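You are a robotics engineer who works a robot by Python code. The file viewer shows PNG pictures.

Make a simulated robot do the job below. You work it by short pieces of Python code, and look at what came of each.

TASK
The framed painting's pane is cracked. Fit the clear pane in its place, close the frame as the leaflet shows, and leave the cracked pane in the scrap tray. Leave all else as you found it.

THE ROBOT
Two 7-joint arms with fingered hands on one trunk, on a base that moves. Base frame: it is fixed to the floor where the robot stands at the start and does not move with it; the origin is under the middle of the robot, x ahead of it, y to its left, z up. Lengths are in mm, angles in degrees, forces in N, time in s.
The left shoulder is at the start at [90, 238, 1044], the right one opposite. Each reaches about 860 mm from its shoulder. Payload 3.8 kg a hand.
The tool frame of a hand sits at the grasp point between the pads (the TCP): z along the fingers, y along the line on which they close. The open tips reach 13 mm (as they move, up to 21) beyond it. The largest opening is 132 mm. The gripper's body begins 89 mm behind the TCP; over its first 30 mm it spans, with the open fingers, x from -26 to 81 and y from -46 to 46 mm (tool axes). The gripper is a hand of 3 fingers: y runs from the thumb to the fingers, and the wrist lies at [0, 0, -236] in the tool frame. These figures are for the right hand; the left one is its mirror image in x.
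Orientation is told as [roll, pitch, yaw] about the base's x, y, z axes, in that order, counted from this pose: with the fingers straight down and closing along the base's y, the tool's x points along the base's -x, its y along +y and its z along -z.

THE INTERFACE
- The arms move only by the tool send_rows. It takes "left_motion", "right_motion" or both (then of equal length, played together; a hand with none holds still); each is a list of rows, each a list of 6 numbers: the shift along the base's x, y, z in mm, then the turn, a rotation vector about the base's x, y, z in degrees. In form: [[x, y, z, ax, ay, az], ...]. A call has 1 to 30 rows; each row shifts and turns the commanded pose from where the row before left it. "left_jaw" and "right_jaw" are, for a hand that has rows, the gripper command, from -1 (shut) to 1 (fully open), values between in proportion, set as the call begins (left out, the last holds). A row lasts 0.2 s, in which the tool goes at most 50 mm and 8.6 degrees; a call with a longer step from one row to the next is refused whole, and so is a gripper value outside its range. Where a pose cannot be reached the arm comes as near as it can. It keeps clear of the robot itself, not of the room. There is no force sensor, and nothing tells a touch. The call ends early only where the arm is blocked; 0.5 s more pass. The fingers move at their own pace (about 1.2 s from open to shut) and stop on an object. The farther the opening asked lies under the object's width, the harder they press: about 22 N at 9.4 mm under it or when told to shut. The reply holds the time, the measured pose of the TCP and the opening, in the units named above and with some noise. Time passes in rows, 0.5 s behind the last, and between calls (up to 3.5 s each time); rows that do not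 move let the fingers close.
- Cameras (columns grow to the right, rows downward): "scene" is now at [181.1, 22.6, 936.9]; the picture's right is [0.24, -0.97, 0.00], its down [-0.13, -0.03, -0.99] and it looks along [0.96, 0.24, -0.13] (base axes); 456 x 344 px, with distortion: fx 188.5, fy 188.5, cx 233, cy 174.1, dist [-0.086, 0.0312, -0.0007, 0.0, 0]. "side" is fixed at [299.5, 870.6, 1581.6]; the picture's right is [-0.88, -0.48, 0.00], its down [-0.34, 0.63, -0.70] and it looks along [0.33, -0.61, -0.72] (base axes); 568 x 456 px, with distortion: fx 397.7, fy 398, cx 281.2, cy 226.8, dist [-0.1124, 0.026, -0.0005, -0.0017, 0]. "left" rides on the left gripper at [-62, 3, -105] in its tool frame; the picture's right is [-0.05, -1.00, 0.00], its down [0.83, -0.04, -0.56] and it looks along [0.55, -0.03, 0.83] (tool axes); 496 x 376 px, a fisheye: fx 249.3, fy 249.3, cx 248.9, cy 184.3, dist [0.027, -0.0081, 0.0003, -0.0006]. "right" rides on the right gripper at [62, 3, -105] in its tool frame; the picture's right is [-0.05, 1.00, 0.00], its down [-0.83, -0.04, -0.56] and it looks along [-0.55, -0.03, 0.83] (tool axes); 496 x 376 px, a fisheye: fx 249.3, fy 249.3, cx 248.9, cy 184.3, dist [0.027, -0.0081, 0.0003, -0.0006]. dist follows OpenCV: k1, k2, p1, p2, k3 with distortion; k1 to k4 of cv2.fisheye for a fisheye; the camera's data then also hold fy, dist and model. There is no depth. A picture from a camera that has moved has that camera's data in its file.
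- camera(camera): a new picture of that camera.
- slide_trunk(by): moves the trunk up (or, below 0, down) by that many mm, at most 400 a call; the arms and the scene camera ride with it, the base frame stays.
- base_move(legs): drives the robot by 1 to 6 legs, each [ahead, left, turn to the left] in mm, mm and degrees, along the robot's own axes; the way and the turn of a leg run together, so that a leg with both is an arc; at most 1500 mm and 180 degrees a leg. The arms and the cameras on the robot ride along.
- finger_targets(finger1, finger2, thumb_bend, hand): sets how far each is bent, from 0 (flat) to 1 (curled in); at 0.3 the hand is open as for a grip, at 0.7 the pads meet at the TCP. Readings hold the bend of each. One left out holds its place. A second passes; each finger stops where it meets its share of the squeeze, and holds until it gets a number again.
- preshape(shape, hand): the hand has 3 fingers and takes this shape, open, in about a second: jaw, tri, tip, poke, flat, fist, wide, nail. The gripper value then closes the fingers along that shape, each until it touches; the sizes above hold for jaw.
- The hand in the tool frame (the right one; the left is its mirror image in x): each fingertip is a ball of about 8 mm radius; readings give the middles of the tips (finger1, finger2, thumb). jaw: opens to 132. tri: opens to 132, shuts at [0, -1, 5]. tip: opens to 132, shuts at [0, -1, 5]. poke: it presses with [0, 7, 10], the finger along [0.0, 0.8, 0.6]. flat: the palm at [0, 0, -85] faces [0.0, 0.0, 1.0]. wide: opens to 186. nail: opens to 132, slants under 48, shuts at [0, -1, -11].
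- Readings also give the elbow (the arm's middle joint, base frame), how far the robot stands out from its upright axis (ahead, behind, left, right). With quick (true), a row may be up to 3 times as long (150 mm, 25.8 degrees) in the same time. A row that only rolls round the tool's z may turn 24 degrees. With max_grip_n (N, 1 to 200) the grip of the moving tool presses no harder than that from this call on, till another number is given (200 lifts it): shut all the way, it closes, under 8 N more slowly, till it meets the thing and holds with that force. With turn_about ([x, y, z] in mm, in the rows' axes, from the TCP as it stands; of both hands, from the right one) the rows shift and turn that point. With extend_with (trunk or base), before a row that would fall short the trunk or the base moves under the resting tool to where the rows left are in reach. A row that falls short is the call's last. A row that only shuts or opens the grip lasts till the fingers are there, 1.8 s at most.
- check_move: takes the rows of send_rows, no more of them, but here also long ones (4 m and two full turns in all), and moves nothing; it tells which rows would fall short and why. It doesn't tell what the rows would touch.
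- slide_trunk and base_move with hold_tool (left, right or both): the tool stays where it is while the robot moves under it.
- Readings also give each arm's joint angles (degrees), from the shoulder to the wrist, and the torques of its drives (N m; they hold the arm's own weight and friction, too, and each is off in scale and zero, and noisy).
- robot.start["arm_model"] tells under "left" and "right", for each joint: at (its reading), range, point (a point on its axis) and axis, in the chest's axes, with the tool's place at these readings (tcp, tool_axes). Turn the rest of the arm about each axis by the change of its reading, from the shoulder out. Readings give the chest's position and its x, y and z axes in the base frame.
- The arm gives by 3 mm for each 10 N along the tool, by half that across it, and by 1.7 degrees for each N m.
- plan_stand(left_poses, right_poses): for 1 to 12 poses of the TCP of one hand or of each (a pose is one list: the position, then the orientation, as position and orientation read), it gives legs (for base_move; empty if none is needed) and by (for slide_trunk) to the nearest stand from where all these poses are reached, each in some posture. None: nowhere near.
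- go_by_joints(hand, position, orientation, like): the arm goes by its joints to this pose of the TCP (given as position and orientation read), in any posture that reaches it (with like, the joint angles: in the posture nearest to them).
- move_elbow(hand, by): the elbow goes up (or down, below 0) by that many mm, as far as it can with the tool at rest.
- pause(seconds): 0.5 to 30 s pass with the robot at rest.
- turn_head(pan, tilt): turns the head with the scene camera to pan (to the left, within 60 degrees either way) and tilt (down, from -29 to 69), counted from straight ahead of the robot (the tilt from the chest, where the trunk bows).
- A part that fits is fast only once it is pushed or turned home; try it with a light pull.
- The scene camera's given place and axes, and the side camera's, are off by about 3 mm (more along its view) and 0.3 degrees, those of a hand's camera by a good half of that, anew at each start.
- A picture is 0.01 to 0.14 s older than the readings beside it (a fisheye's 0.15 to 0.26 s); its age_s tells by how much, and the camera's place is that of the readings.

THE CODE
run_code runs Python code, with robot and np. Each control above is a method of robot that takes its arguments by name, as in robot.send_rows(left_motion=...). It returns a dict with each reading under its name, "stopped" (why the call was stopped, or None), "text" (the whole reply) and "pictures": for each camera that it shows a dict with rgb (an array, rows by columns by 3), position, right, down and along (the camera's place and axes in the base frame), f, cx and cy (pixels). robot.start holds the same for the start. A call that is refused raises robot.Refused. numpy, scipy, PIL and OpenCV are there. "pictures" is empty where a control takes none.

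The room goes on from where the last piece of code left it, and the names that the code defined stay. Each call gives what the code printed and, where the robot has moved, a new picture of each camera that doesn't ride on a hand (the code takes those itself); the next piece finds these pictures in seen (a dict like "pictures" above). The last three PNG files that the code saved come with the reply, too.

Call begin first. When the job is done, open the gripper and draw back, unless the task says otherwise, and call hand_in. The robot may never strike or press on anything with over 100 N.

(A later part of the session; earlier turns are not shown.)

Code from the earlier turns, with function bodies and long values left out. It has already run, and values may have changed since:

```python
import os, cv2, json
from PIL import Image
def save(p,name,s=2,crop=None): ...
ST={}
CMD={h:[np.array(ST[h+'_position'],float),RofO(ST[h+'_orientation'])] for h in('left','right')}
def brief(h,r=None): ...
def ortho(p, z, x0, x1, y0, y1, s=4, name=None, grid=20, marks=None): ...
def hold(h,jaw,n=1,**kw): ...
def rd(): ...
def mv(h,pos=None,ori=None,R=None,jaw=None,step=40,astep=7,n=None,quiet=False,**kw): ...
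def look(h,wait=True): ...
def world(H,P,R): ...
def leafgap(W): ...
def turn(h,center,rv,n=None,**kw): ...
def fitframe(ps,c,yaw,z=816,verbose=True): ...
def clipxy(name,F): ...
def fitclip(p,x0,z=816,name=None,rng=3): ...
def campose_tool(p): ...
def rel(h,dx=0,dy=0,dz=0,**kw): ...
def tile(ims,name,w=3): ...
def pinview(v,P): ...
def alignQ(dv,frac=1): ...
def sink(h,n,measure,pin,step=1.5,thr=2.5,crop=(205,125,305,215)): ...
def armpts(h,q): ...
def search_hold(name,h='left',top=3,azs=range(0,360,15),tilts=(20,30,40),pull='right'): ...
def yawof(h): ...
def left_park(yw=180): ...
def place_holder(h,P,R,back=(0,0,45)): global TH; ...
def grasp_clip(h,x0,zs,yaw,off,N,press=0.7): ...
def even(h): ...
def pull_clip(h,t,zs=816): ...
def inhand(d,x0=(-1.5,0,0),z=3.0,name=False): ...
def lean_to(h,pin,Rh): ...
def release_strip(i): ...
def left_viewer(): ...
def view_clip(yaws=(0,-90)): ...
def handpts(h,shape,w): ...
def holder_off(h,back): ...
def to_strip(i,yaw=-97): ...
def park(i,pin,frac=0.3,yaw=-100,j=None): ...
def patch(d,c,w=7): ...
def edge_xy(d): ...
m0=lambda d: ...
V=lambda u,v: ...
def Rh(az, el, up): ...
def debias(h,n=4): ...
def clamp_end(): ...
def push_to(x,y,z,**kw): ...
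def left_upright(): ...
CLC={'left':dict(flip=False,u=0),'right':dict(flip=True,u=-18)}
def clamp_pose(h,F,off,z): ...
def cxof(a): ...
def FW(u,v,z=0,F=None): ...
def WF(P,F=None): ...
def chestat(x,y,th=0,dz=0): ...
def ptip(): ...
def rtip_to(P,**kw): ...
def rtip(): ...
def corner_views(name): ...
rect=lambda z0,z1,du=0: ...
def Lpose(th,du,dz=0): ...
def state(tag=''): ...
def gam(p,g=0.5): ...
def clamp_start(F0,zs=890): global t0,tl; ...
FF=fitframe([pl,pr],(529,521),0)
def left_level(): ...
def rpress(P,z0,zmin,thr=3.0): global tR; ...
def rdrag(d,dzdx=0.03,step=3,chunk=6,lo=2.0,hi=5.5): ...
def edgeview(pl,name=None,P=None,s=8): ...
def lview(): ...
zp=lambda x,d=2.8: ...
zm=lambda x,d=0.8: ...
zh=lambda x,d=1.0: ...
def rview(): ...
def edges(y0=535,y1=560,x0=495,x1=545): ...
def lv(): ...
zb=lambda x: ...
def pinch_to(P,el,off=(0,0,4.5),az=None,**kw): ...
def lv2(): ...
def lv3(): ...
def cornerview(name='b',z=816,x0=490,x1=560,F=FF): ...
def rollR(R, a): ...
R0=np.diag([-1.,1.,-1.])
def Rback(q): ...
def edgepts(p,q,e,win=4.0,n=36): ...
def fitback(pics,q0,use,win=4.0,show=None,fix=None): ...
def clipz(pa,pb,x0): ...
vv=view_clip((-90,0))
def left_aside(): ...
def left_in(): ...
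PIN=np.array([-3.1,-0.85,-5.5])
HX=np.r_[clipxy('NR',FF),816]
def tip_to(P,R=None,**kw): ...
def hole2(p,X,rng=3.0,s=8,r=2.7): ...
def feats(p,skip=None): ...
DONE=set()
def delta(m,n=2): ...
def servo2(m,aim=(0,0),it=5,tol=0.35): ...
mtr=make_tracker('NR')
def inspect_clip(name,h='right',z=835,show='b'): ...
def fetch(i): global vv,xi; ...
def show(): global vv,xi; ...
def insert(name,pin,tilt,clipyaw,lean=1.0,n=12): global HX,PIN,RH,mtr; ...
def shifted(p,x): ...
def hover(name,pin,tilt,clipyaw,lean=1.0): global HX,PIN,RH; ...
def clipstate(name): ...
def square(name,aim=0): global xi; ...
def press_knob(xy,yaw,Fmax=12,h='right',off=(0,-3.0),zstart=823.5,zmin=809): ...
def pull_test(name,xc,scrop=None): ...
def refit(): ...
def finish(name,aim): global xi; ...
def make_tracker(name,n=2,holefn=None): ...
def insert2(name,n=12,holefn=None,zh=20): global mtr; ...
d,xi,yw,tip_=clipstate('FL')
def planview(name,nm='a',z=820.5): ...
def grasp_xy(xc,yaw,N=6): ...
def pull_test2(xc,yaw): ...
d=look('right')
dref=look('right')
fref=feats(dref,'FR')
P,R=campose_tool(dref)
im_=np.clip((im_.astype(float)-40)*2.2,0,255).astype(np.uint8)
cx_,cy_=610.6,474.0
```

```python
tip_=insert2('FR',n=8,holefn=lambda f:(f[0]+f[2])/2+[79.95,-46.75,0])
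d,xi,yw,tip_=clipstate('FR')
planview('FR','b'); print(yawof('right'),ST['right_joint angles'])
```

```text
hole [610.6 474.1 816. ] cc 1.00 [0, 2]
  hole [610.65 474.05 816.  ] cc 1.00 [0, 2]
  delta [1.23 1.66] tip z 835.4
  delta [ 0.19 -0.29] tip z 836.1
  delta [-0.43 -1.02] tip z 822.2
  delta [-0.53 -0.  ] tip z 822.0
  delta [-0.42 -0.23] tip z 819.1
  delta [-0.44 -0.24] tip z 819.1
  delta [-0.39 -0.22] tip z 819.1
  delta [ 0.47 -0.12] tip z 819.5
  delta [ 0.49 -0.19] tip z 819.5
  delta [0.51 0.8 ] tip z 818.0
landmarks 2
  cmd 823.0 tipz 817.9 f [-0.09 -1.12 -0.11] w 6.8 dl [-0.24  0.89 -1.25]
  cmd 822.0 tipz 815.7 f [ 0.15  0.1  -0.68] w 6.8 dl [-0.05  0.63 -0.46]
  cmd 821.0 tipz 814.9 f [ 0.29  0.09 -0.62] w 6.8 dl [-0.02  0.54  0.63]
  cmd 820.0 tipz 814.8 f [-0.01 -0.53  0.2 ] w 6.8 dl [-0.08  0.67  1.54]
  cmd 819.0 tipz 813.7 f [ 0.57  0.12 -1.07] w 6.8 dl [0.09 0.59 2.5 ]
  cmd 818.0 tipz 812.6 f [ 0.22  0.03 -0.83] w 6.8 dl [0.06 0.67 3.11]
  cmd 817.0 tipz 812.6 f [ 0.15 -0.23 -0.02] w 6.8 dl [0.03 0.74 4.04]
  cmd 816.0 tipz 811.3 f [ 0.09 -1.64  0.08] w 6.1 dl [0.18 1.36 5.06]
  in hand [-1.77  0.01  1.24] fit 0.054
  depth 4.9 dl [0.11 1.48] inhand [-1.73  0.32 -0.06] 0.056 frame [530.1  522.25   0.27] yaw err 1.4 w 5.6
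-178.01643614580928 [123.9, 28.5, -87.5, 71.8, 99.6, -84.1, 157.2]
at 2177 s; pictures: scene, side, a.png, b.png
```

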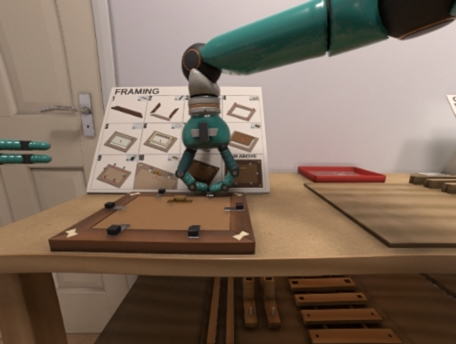

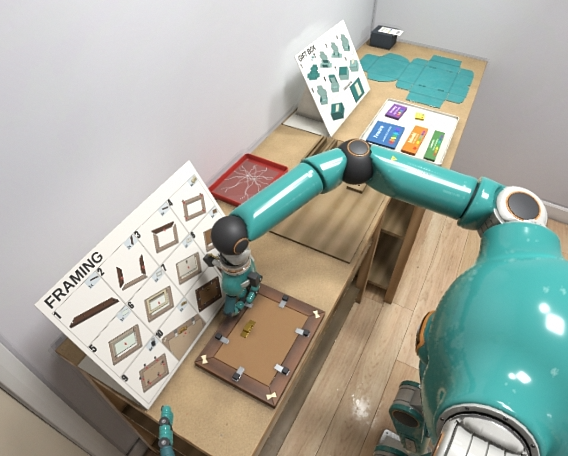

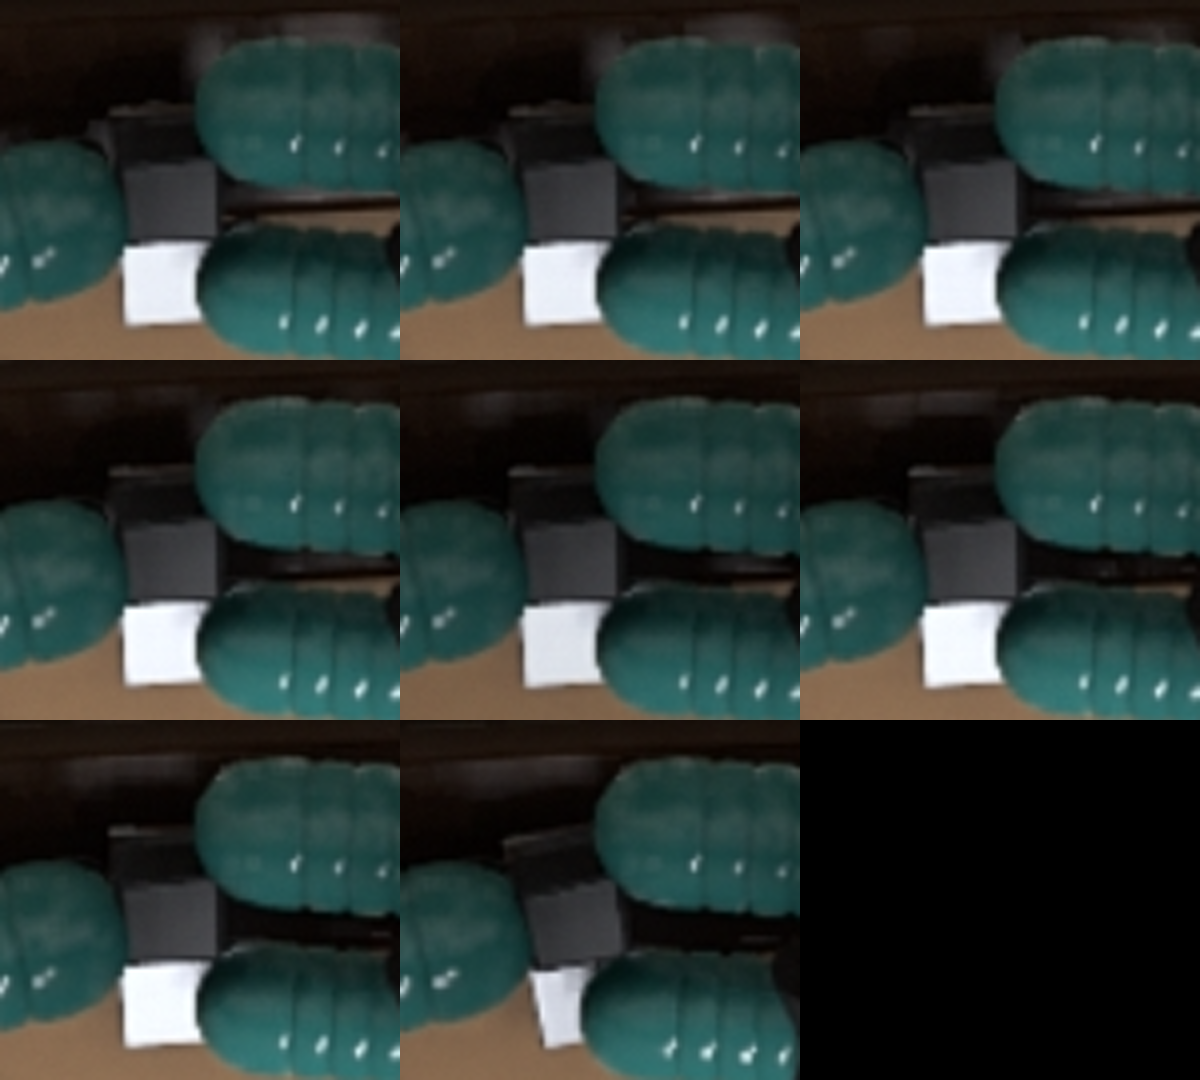

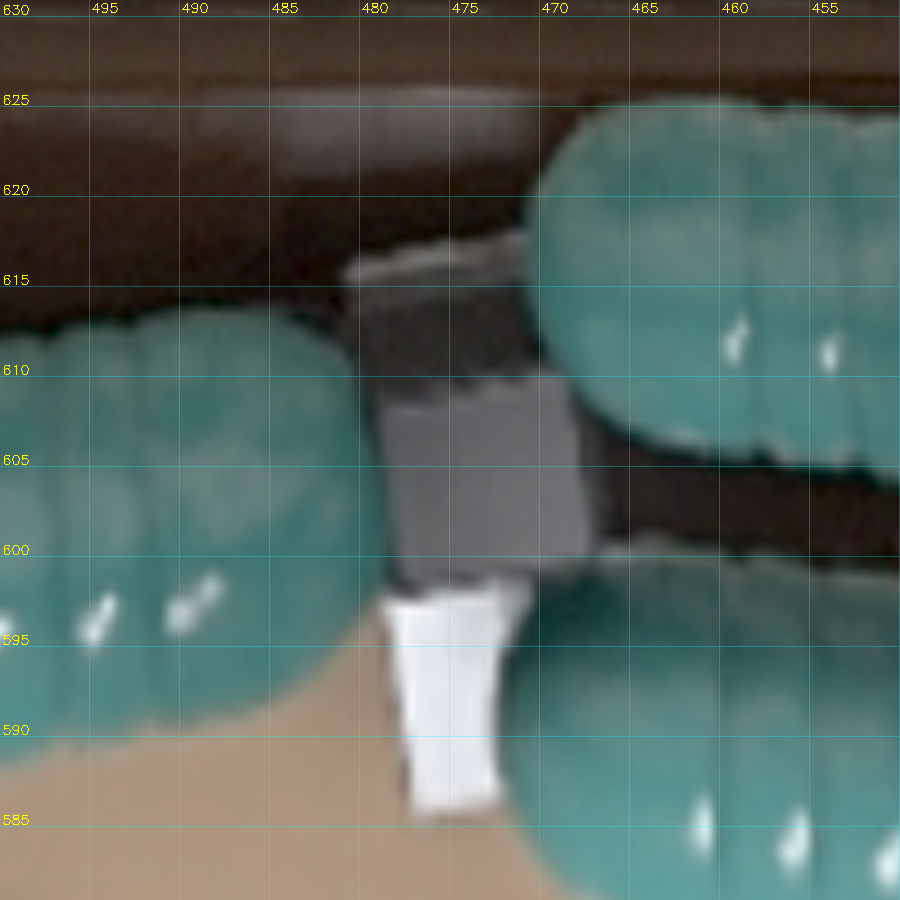

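```python
brief('right')
sink('right',2,mtr,PIN,step=0.8,thr=1.8)
ia=planview('FR',None,820.5)
turn('right',CMD['right'][0]+CMD['right'][1]@R0@PIN,[0,0,-5.0],n=4); print(ST['right_joint angles'])
ib=planview('FR',None,820.5)
tile([ia,ib],'b',2)
```

```text
right pos [609.7, 473.3, 817.0] ori [2.8, -0.5, -178.2] w 5.6 err [0.09 0.05 0.98] stop None
  cmd 815.2 tipz 810.1 f [ 0.78  0.89 -1.4 ] w 5.6 dl [0.1  1.16 5.53]
  cmd 814.4 tipz 809.7 f [ 0.87  0.49 -0.6 ] w 5.6 dl [0.14 1.14 6.16]
[123.7, 28.3, -87.5, 71.4, 99.6, -84.0, 161.7]
at 2180 s; pictures: scene, side, a.png, b.png
```

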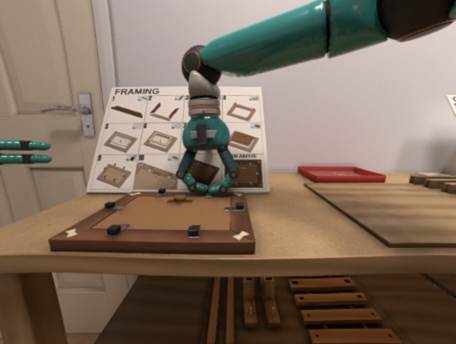

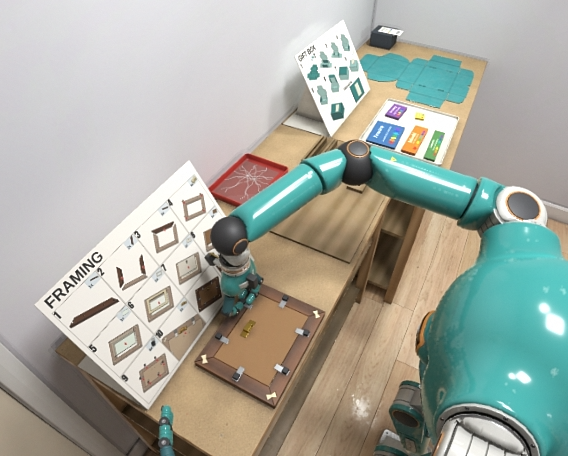

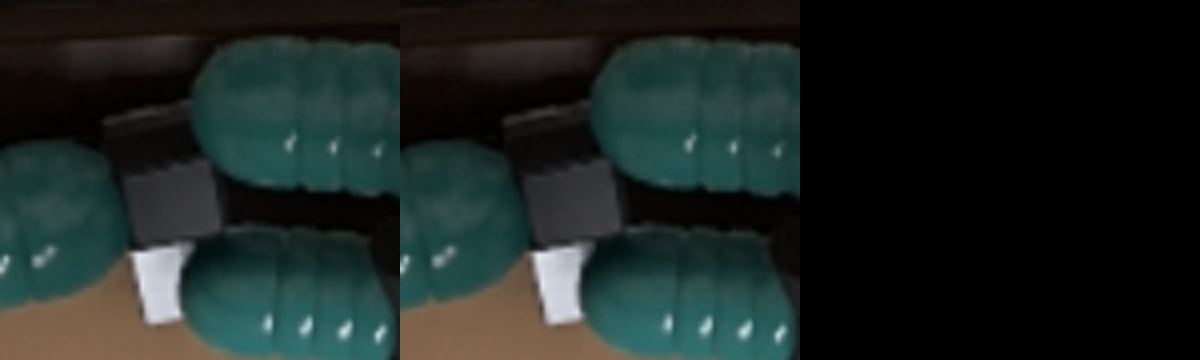

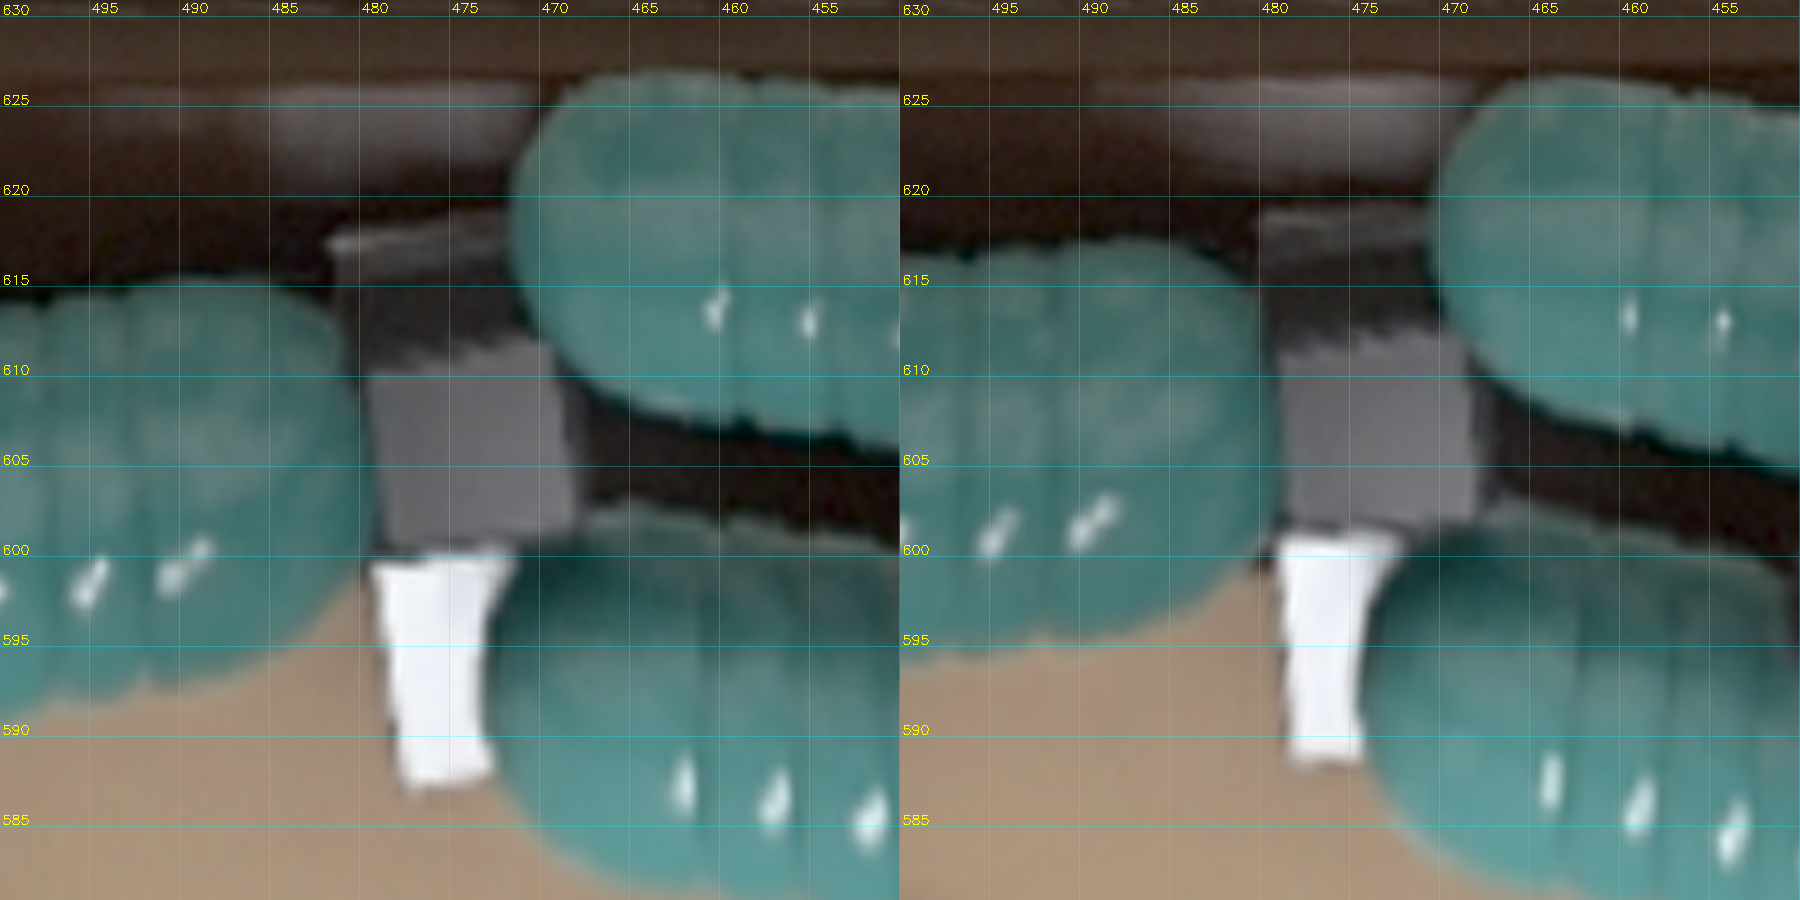

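```python
sink('right',1,mtr,PIN,step=0.8,thr=1.8)
rel('right',dz=0.8)
hold('right',-0.78,1); hold('right',-0.62,1)
rel('right',dz=8,step=3)
mv('right',np.r_[clipxy('FR',FF)+[-1,0],845],[0,0,180],quiet=True,step=6)
planview('FR','b',817.8)
d=look('right'); print(fitframe([d],FF[:2],FF[2])); save(d,'a',2)
print(fitclip(d,[611,474.5,181],816,name=False)[:2])
```

```text
cmd 813.6 tipz 809.0 f [ 0.08  0.1  -1.  ] w 4.0 dl [-0.29  1.06  7.49]
frame [530.15 521.7    0.21] n 2 res [-0.4 -0.5  0.4  0.5]
[530.15 521.7    0.21]
(array([610.33, 473.69, 183.44]), np.float64(0.1081340379880746))
at 2186 s; pictures: scene, side, b.png, a.png
```

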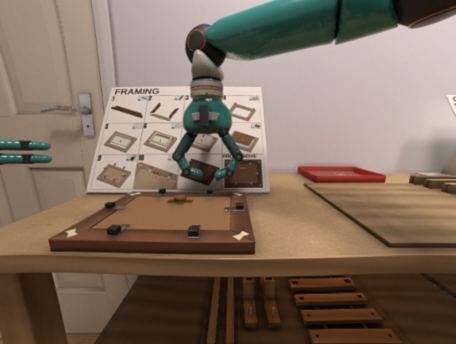

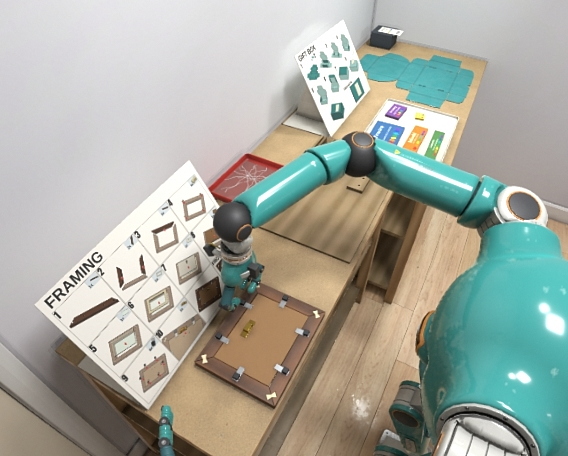

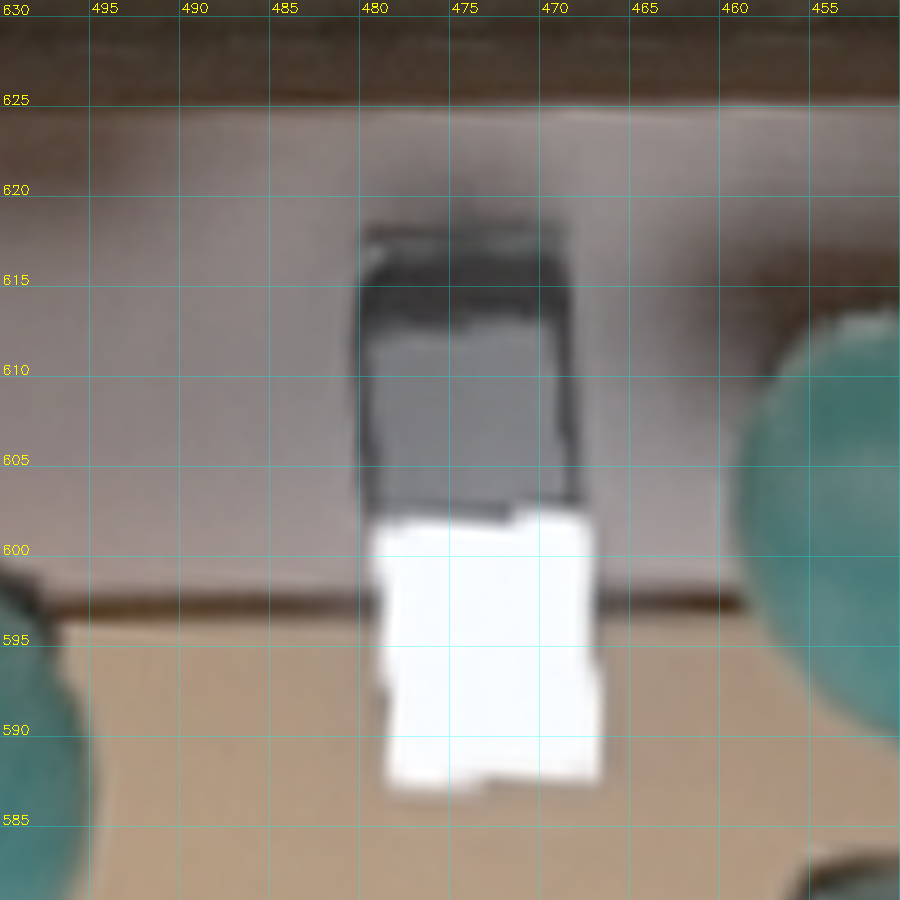

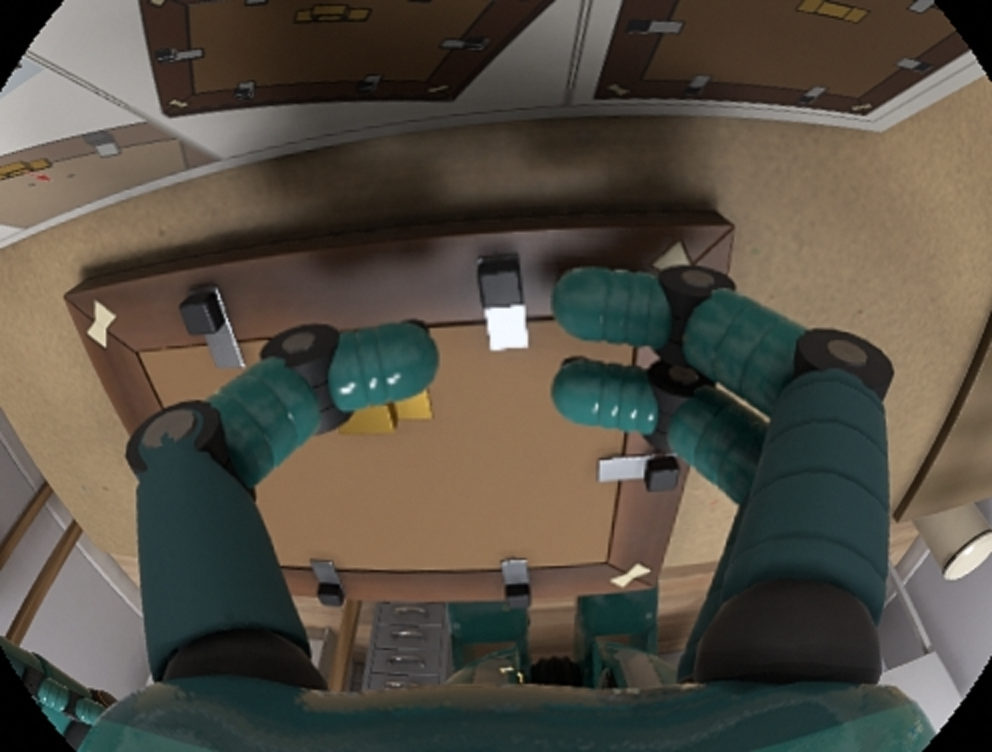

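```python
import inspect
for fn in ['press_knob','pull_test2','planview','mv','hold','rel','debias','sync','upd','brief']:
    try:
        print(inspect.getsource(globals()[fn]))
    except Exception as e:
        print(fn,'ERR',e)
print(brief() if callable(globals().get('brief')) else '')
print(CMD)
```

```text
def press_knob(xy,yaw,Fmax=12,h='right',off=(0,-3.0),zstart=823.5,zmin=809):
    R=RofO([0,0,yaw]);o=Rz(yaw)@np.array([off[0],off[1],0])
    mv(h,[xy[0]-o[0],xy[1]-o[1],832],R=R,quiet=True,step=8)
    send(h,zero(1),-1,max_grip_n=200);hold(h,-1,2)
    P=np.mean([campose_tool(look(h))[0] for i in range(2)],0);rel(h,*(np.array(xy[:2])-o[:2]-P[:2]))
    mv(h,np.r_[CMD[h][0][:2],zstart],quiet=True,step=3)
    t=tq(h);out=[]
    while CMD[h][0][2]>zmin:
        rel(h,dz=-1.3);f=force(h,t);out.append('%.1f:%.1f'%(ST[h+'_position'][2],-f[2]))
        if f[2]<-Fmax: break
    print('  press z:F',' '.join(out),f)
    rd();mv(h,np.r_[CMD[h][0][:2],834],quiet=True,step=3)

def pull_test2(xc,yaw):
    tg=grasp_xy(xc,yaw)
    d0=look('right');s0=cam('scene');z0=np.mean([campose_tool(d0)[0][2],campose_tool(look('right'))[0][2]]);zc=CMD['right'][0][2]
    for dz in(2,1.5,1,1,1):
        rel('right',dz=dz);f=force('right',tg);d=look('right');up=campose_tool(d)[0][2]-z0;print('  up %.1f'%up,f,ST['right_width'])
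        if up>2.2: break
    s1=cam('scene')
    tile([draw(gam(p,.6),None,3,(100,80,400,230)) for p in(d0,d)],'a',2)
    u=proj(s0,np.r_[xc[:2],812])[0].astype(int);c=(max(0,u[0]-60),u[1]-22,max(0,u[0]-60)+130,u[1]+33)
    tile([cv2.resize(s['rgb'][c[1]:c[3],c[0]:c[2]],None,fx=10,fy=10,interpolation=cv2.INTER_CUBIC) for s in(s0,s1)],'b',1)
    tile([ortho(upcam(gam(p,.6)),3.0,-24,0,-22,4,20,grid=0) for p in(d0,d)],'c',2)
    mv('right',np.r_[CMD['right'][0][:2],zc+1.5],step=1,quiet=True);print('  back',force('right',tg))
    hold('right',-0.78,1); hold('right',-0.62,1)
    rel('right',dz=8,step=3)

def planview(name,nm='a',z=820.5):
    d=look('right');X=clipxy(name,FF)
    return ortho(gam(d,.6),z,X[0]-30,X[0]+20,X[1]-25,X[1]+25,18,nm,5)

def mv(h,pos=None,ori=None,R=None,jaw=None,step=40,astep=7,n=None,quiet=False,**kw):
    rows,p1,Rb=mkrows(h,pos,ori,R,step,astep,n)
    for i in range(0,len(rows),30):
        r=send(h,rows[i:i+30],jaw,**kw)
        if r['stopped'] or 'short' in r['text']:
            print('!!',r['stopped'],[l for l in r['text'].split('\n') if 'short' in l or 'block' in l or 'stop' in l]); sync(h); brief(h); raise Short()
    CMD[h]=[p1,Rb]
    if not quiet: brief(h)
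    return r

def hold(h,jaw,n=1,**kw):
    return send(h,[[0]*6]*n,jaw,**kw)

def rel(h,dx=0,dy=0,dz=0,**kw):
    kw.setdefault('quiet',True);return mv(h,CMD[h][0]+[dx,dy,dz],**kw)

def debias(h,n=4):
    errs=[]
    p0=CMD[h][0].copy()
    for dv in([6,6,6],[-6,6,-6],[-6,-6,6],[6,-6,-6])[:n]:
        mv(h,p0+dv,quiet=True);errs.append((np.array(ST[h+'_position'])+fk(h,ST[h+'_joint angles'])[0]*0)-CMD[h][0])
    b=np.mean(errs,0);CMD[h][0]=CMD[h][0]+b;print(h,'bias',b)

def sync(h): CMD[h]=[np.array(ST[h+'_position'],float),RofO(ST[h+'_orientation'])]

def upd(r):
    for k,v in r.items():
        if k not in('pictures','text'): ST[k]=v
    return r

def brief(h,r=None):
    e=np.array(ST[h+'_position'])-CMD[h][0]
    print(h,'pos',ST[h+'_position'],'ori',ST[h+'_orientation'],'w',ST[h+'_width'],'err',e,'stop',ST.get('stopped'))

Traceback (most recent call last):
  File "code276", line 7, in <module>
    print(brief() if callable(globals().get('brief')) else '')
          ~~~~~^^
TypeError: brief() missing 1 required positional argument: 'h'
at 2186 s; pictures: none, as the robot has not moved
```

```python
rd();brief('right');brief('left');print(CMD,DONE,CLC)
im=planview('FR','a',817.8)
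```

```text
right pos [610.5, 475.8, 845.1] ori [0.1, 0.4, 179.8] w 25.0 err [0.58 0.81 0.1 ] stop None
left pos [468.7, 751.7, 901.7] ori [0.5, -85.1, -90.4] w 184.9 err [-1.3  1.7 -3.3] stop None
{'left': [array([470., 750., 905.]), array([[ 0.  ,  1.  , -0.  ],
       [ 0.09, -0.  , -1.  ],
       [-1.  ,  0.  , -0.09]])], 'right': [array([609.92, 474.99, 845.  ]), array([[ 1., -0.,  0.],
       [-0., -1.,  0.],
       [ 0.,  0., -1.]])]} {'NL', 'FL', 'R', 'NR', 'L'} {'left': {'flip': False, 'u': 0}, 'right': {'flip': True, 'u': -18}}
at 2187 s; pictures: scene, side, a.png
```

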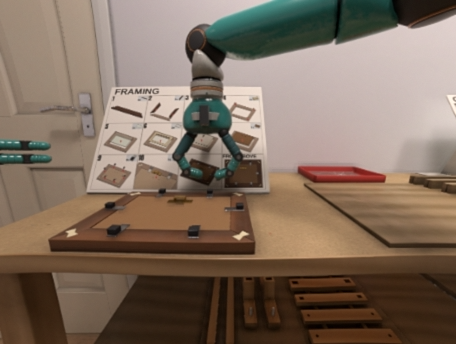

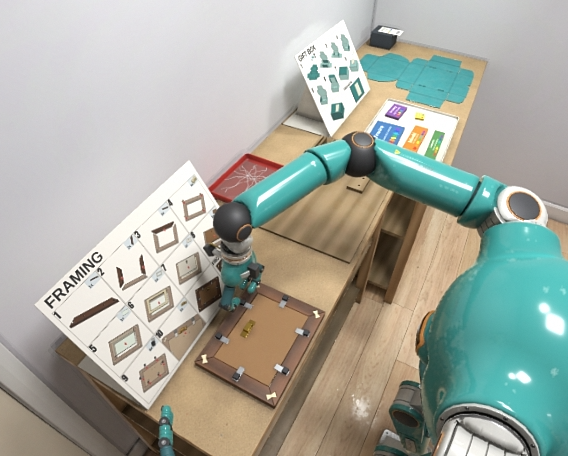

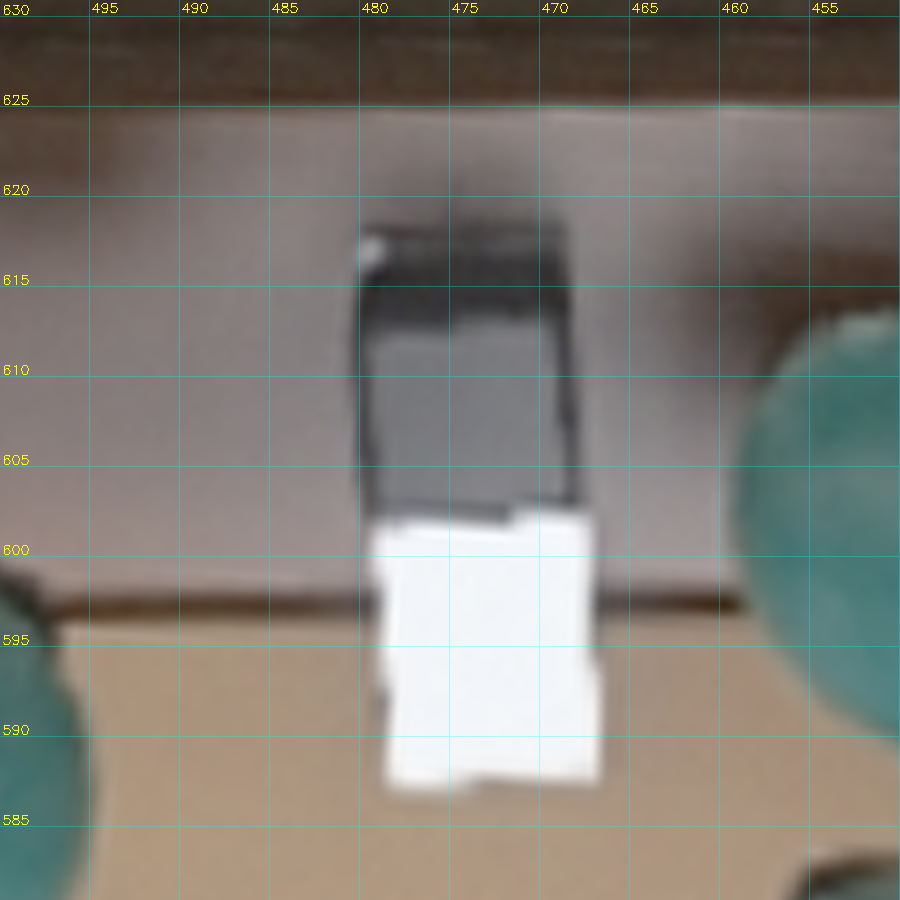

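```python
press_knob([610.6,474.0],180)
mv('right',[609.9,475,841],quiet=True,jaw=-0.62,step=4);hold('right',-0.62,2)
im=planview('FR','a',817.8);brief('right')
```

```text
press z:F 821.7:0.2 820.7:0.1 820.1:1.3 819.9:3.2 819.7:5.8 819.5:7.4 818.9:8.4 818.9:9.8 818.5:11.5 817.0:13.5 [ -0.18  -1.57 -13.51]
right pos [611.2, 473.8, 840.9] ori [0.1, 0.4, 179.6] w 24.6 err [ 1.3 -1.2 -0.1] stop None
at 2203 s; pictures: scene, side, a.png
```

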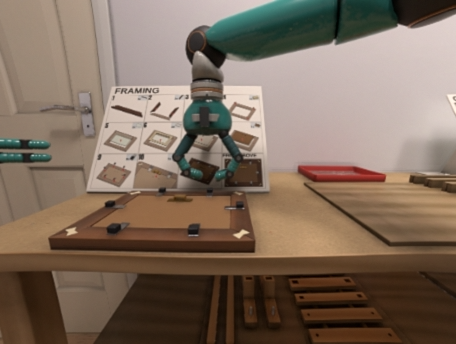

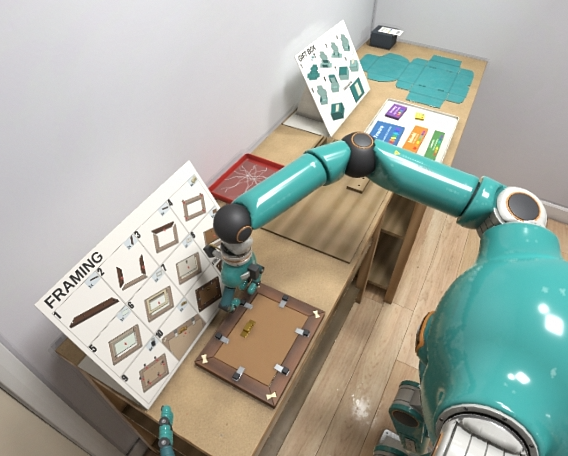

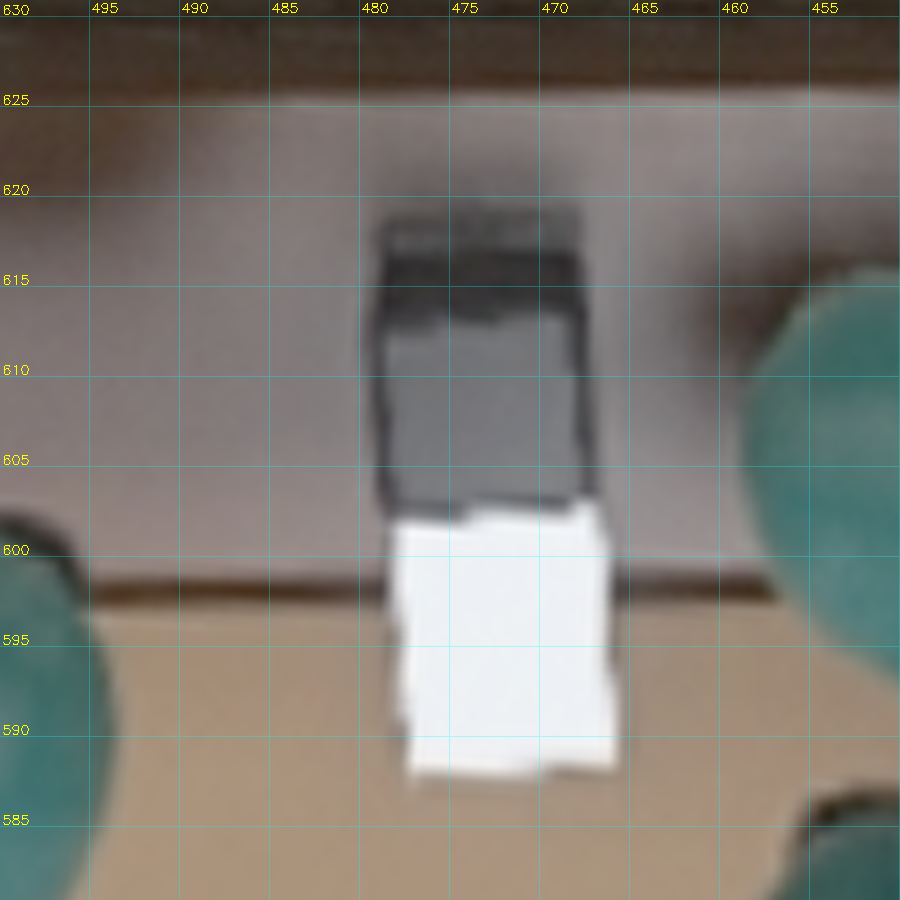

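```python
pull_test2([611.0,473.6],182);brief('right')
```

```text
centre [1.12 1.03] 821.170548710505
  centre [-0.16 -0.49] 821.7868675625022
  z 815.5 read 816.6 f 0.1
  z 814.5 read 815.2 f 0.1
  z 813.5 read 813.7 f 0.1
  z 812.5 read 812.1 f 0.4
  z 811.5 read 812.0 f -2.0
grip 7.8 [[12.1, 11.7, -10.7], [-11.6, 10.9, -10.8], [0.2, -13.6, -12.1]]
  up 0.3 [-0.38  1.51  0.02] 7.6
  up 1.2 [-0.78 -1.42  3.93] 7.3
  up 2.4 [-0.66 -0.58  2.91] 6.5
  back [ 0.12  0.55 -0.12]
right pos [611.1, 473.8, 820.6] ori [0.1, 0.3, -178.0] w 24.8 err [ 0.47 -0.78 -0.4 ] stop None
at 2220 s; pictures: scene, side, a.png, b.png, c.png
```

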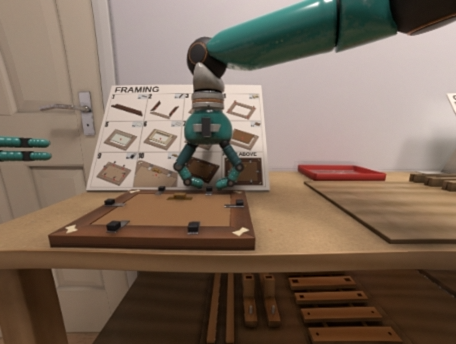

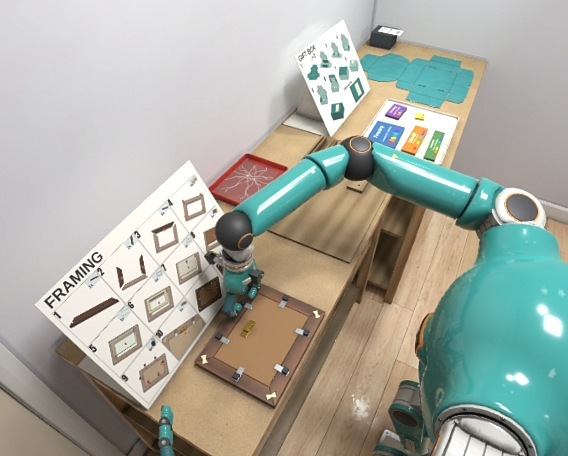

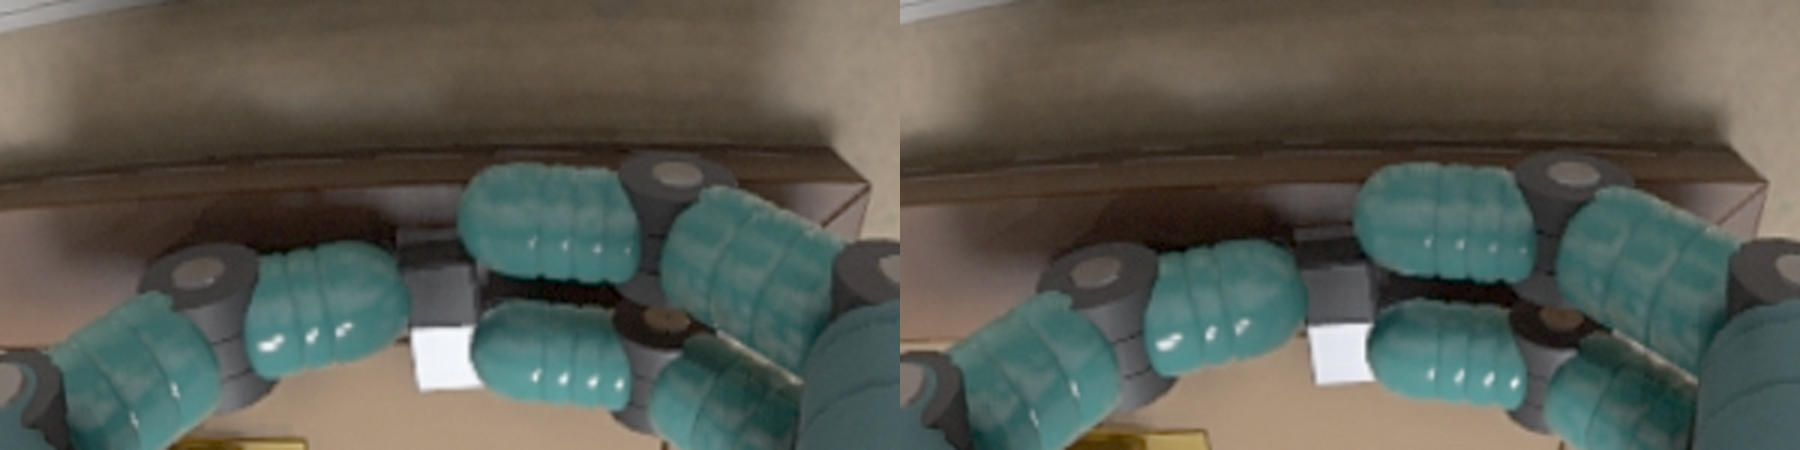

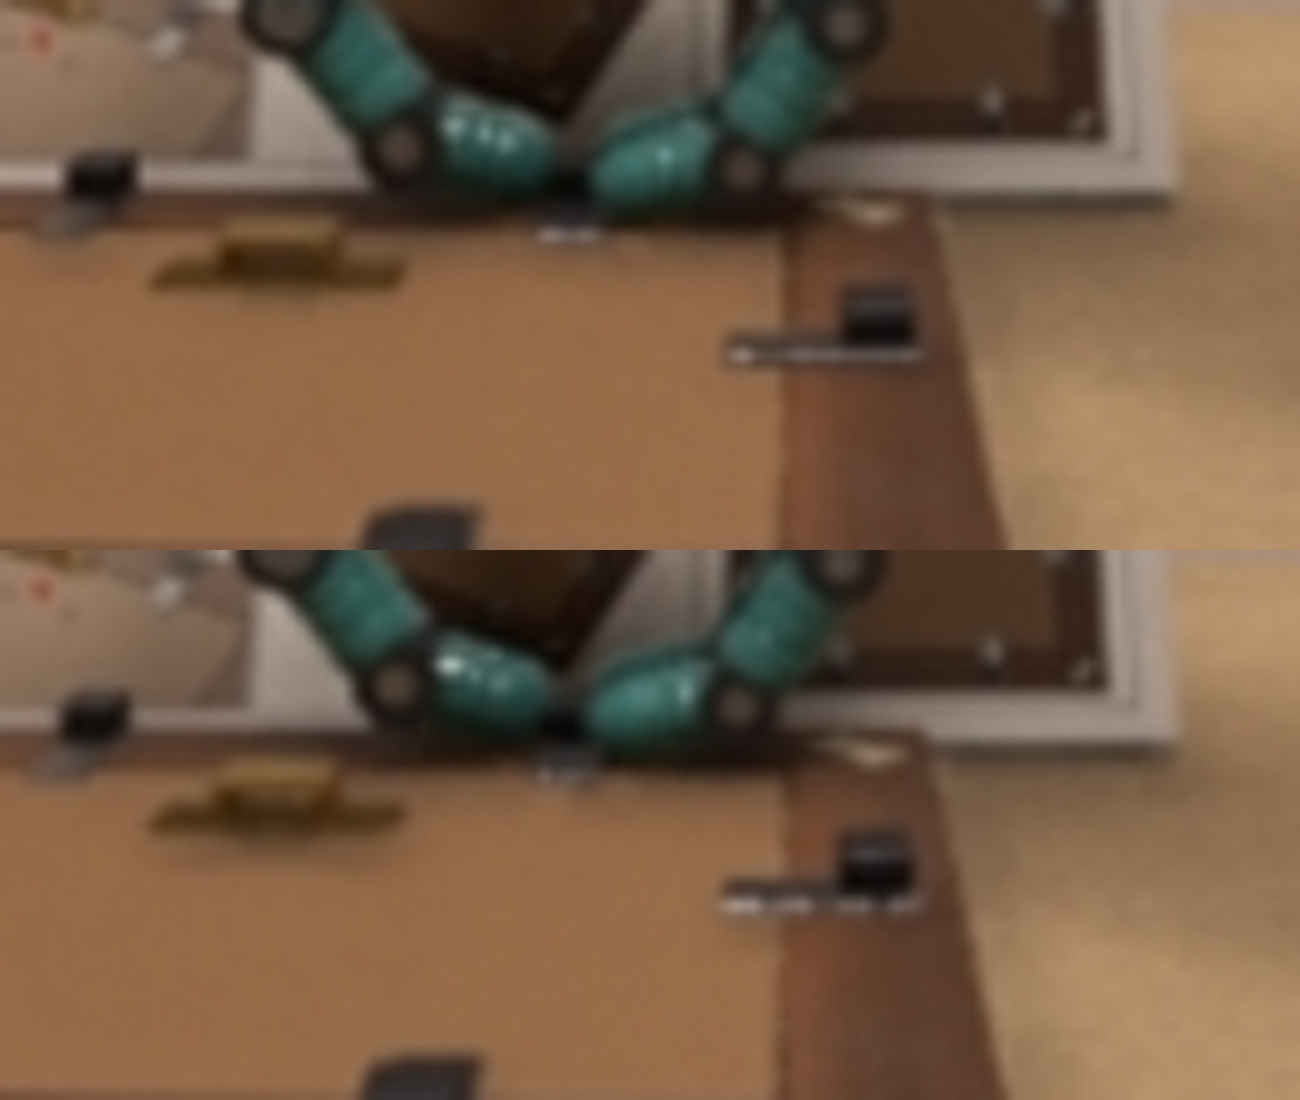

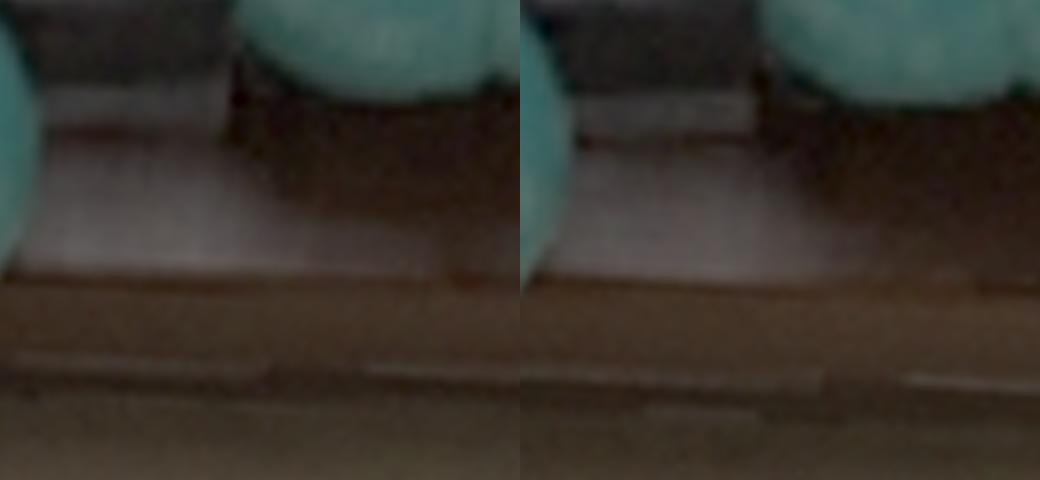

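```python
DONE.add('FR')
mv('right',[609.9,475,841],[0,0,180],quiet=True,step=5)
im=planview('FR','a',817.8)
mv('right',[596,478,870],quiet=True,step=10)
mv('right',[560,490,900],[0,0,-165],quiet=True,step=20)
mv('right',[535,505,920],[0,0,-120],quiet=True)
mv('right',[530,520,920],[0,0,-90]);print(ST['right_joint angles'])
dd=look('right');save(gam(dd,.7),'b',3)
```

```text
right pos [529.9, 520.3, 920.6] ori [-0.2, 0.3, -90.0] w 24.8 err [-0.1  0.3  0.6] stop None
[131.7, 29.2, -75.5, 83.9, 103.6, -93.0, 84.2]
at 2227 s; pictures: scene, side, a.png, b.png
```

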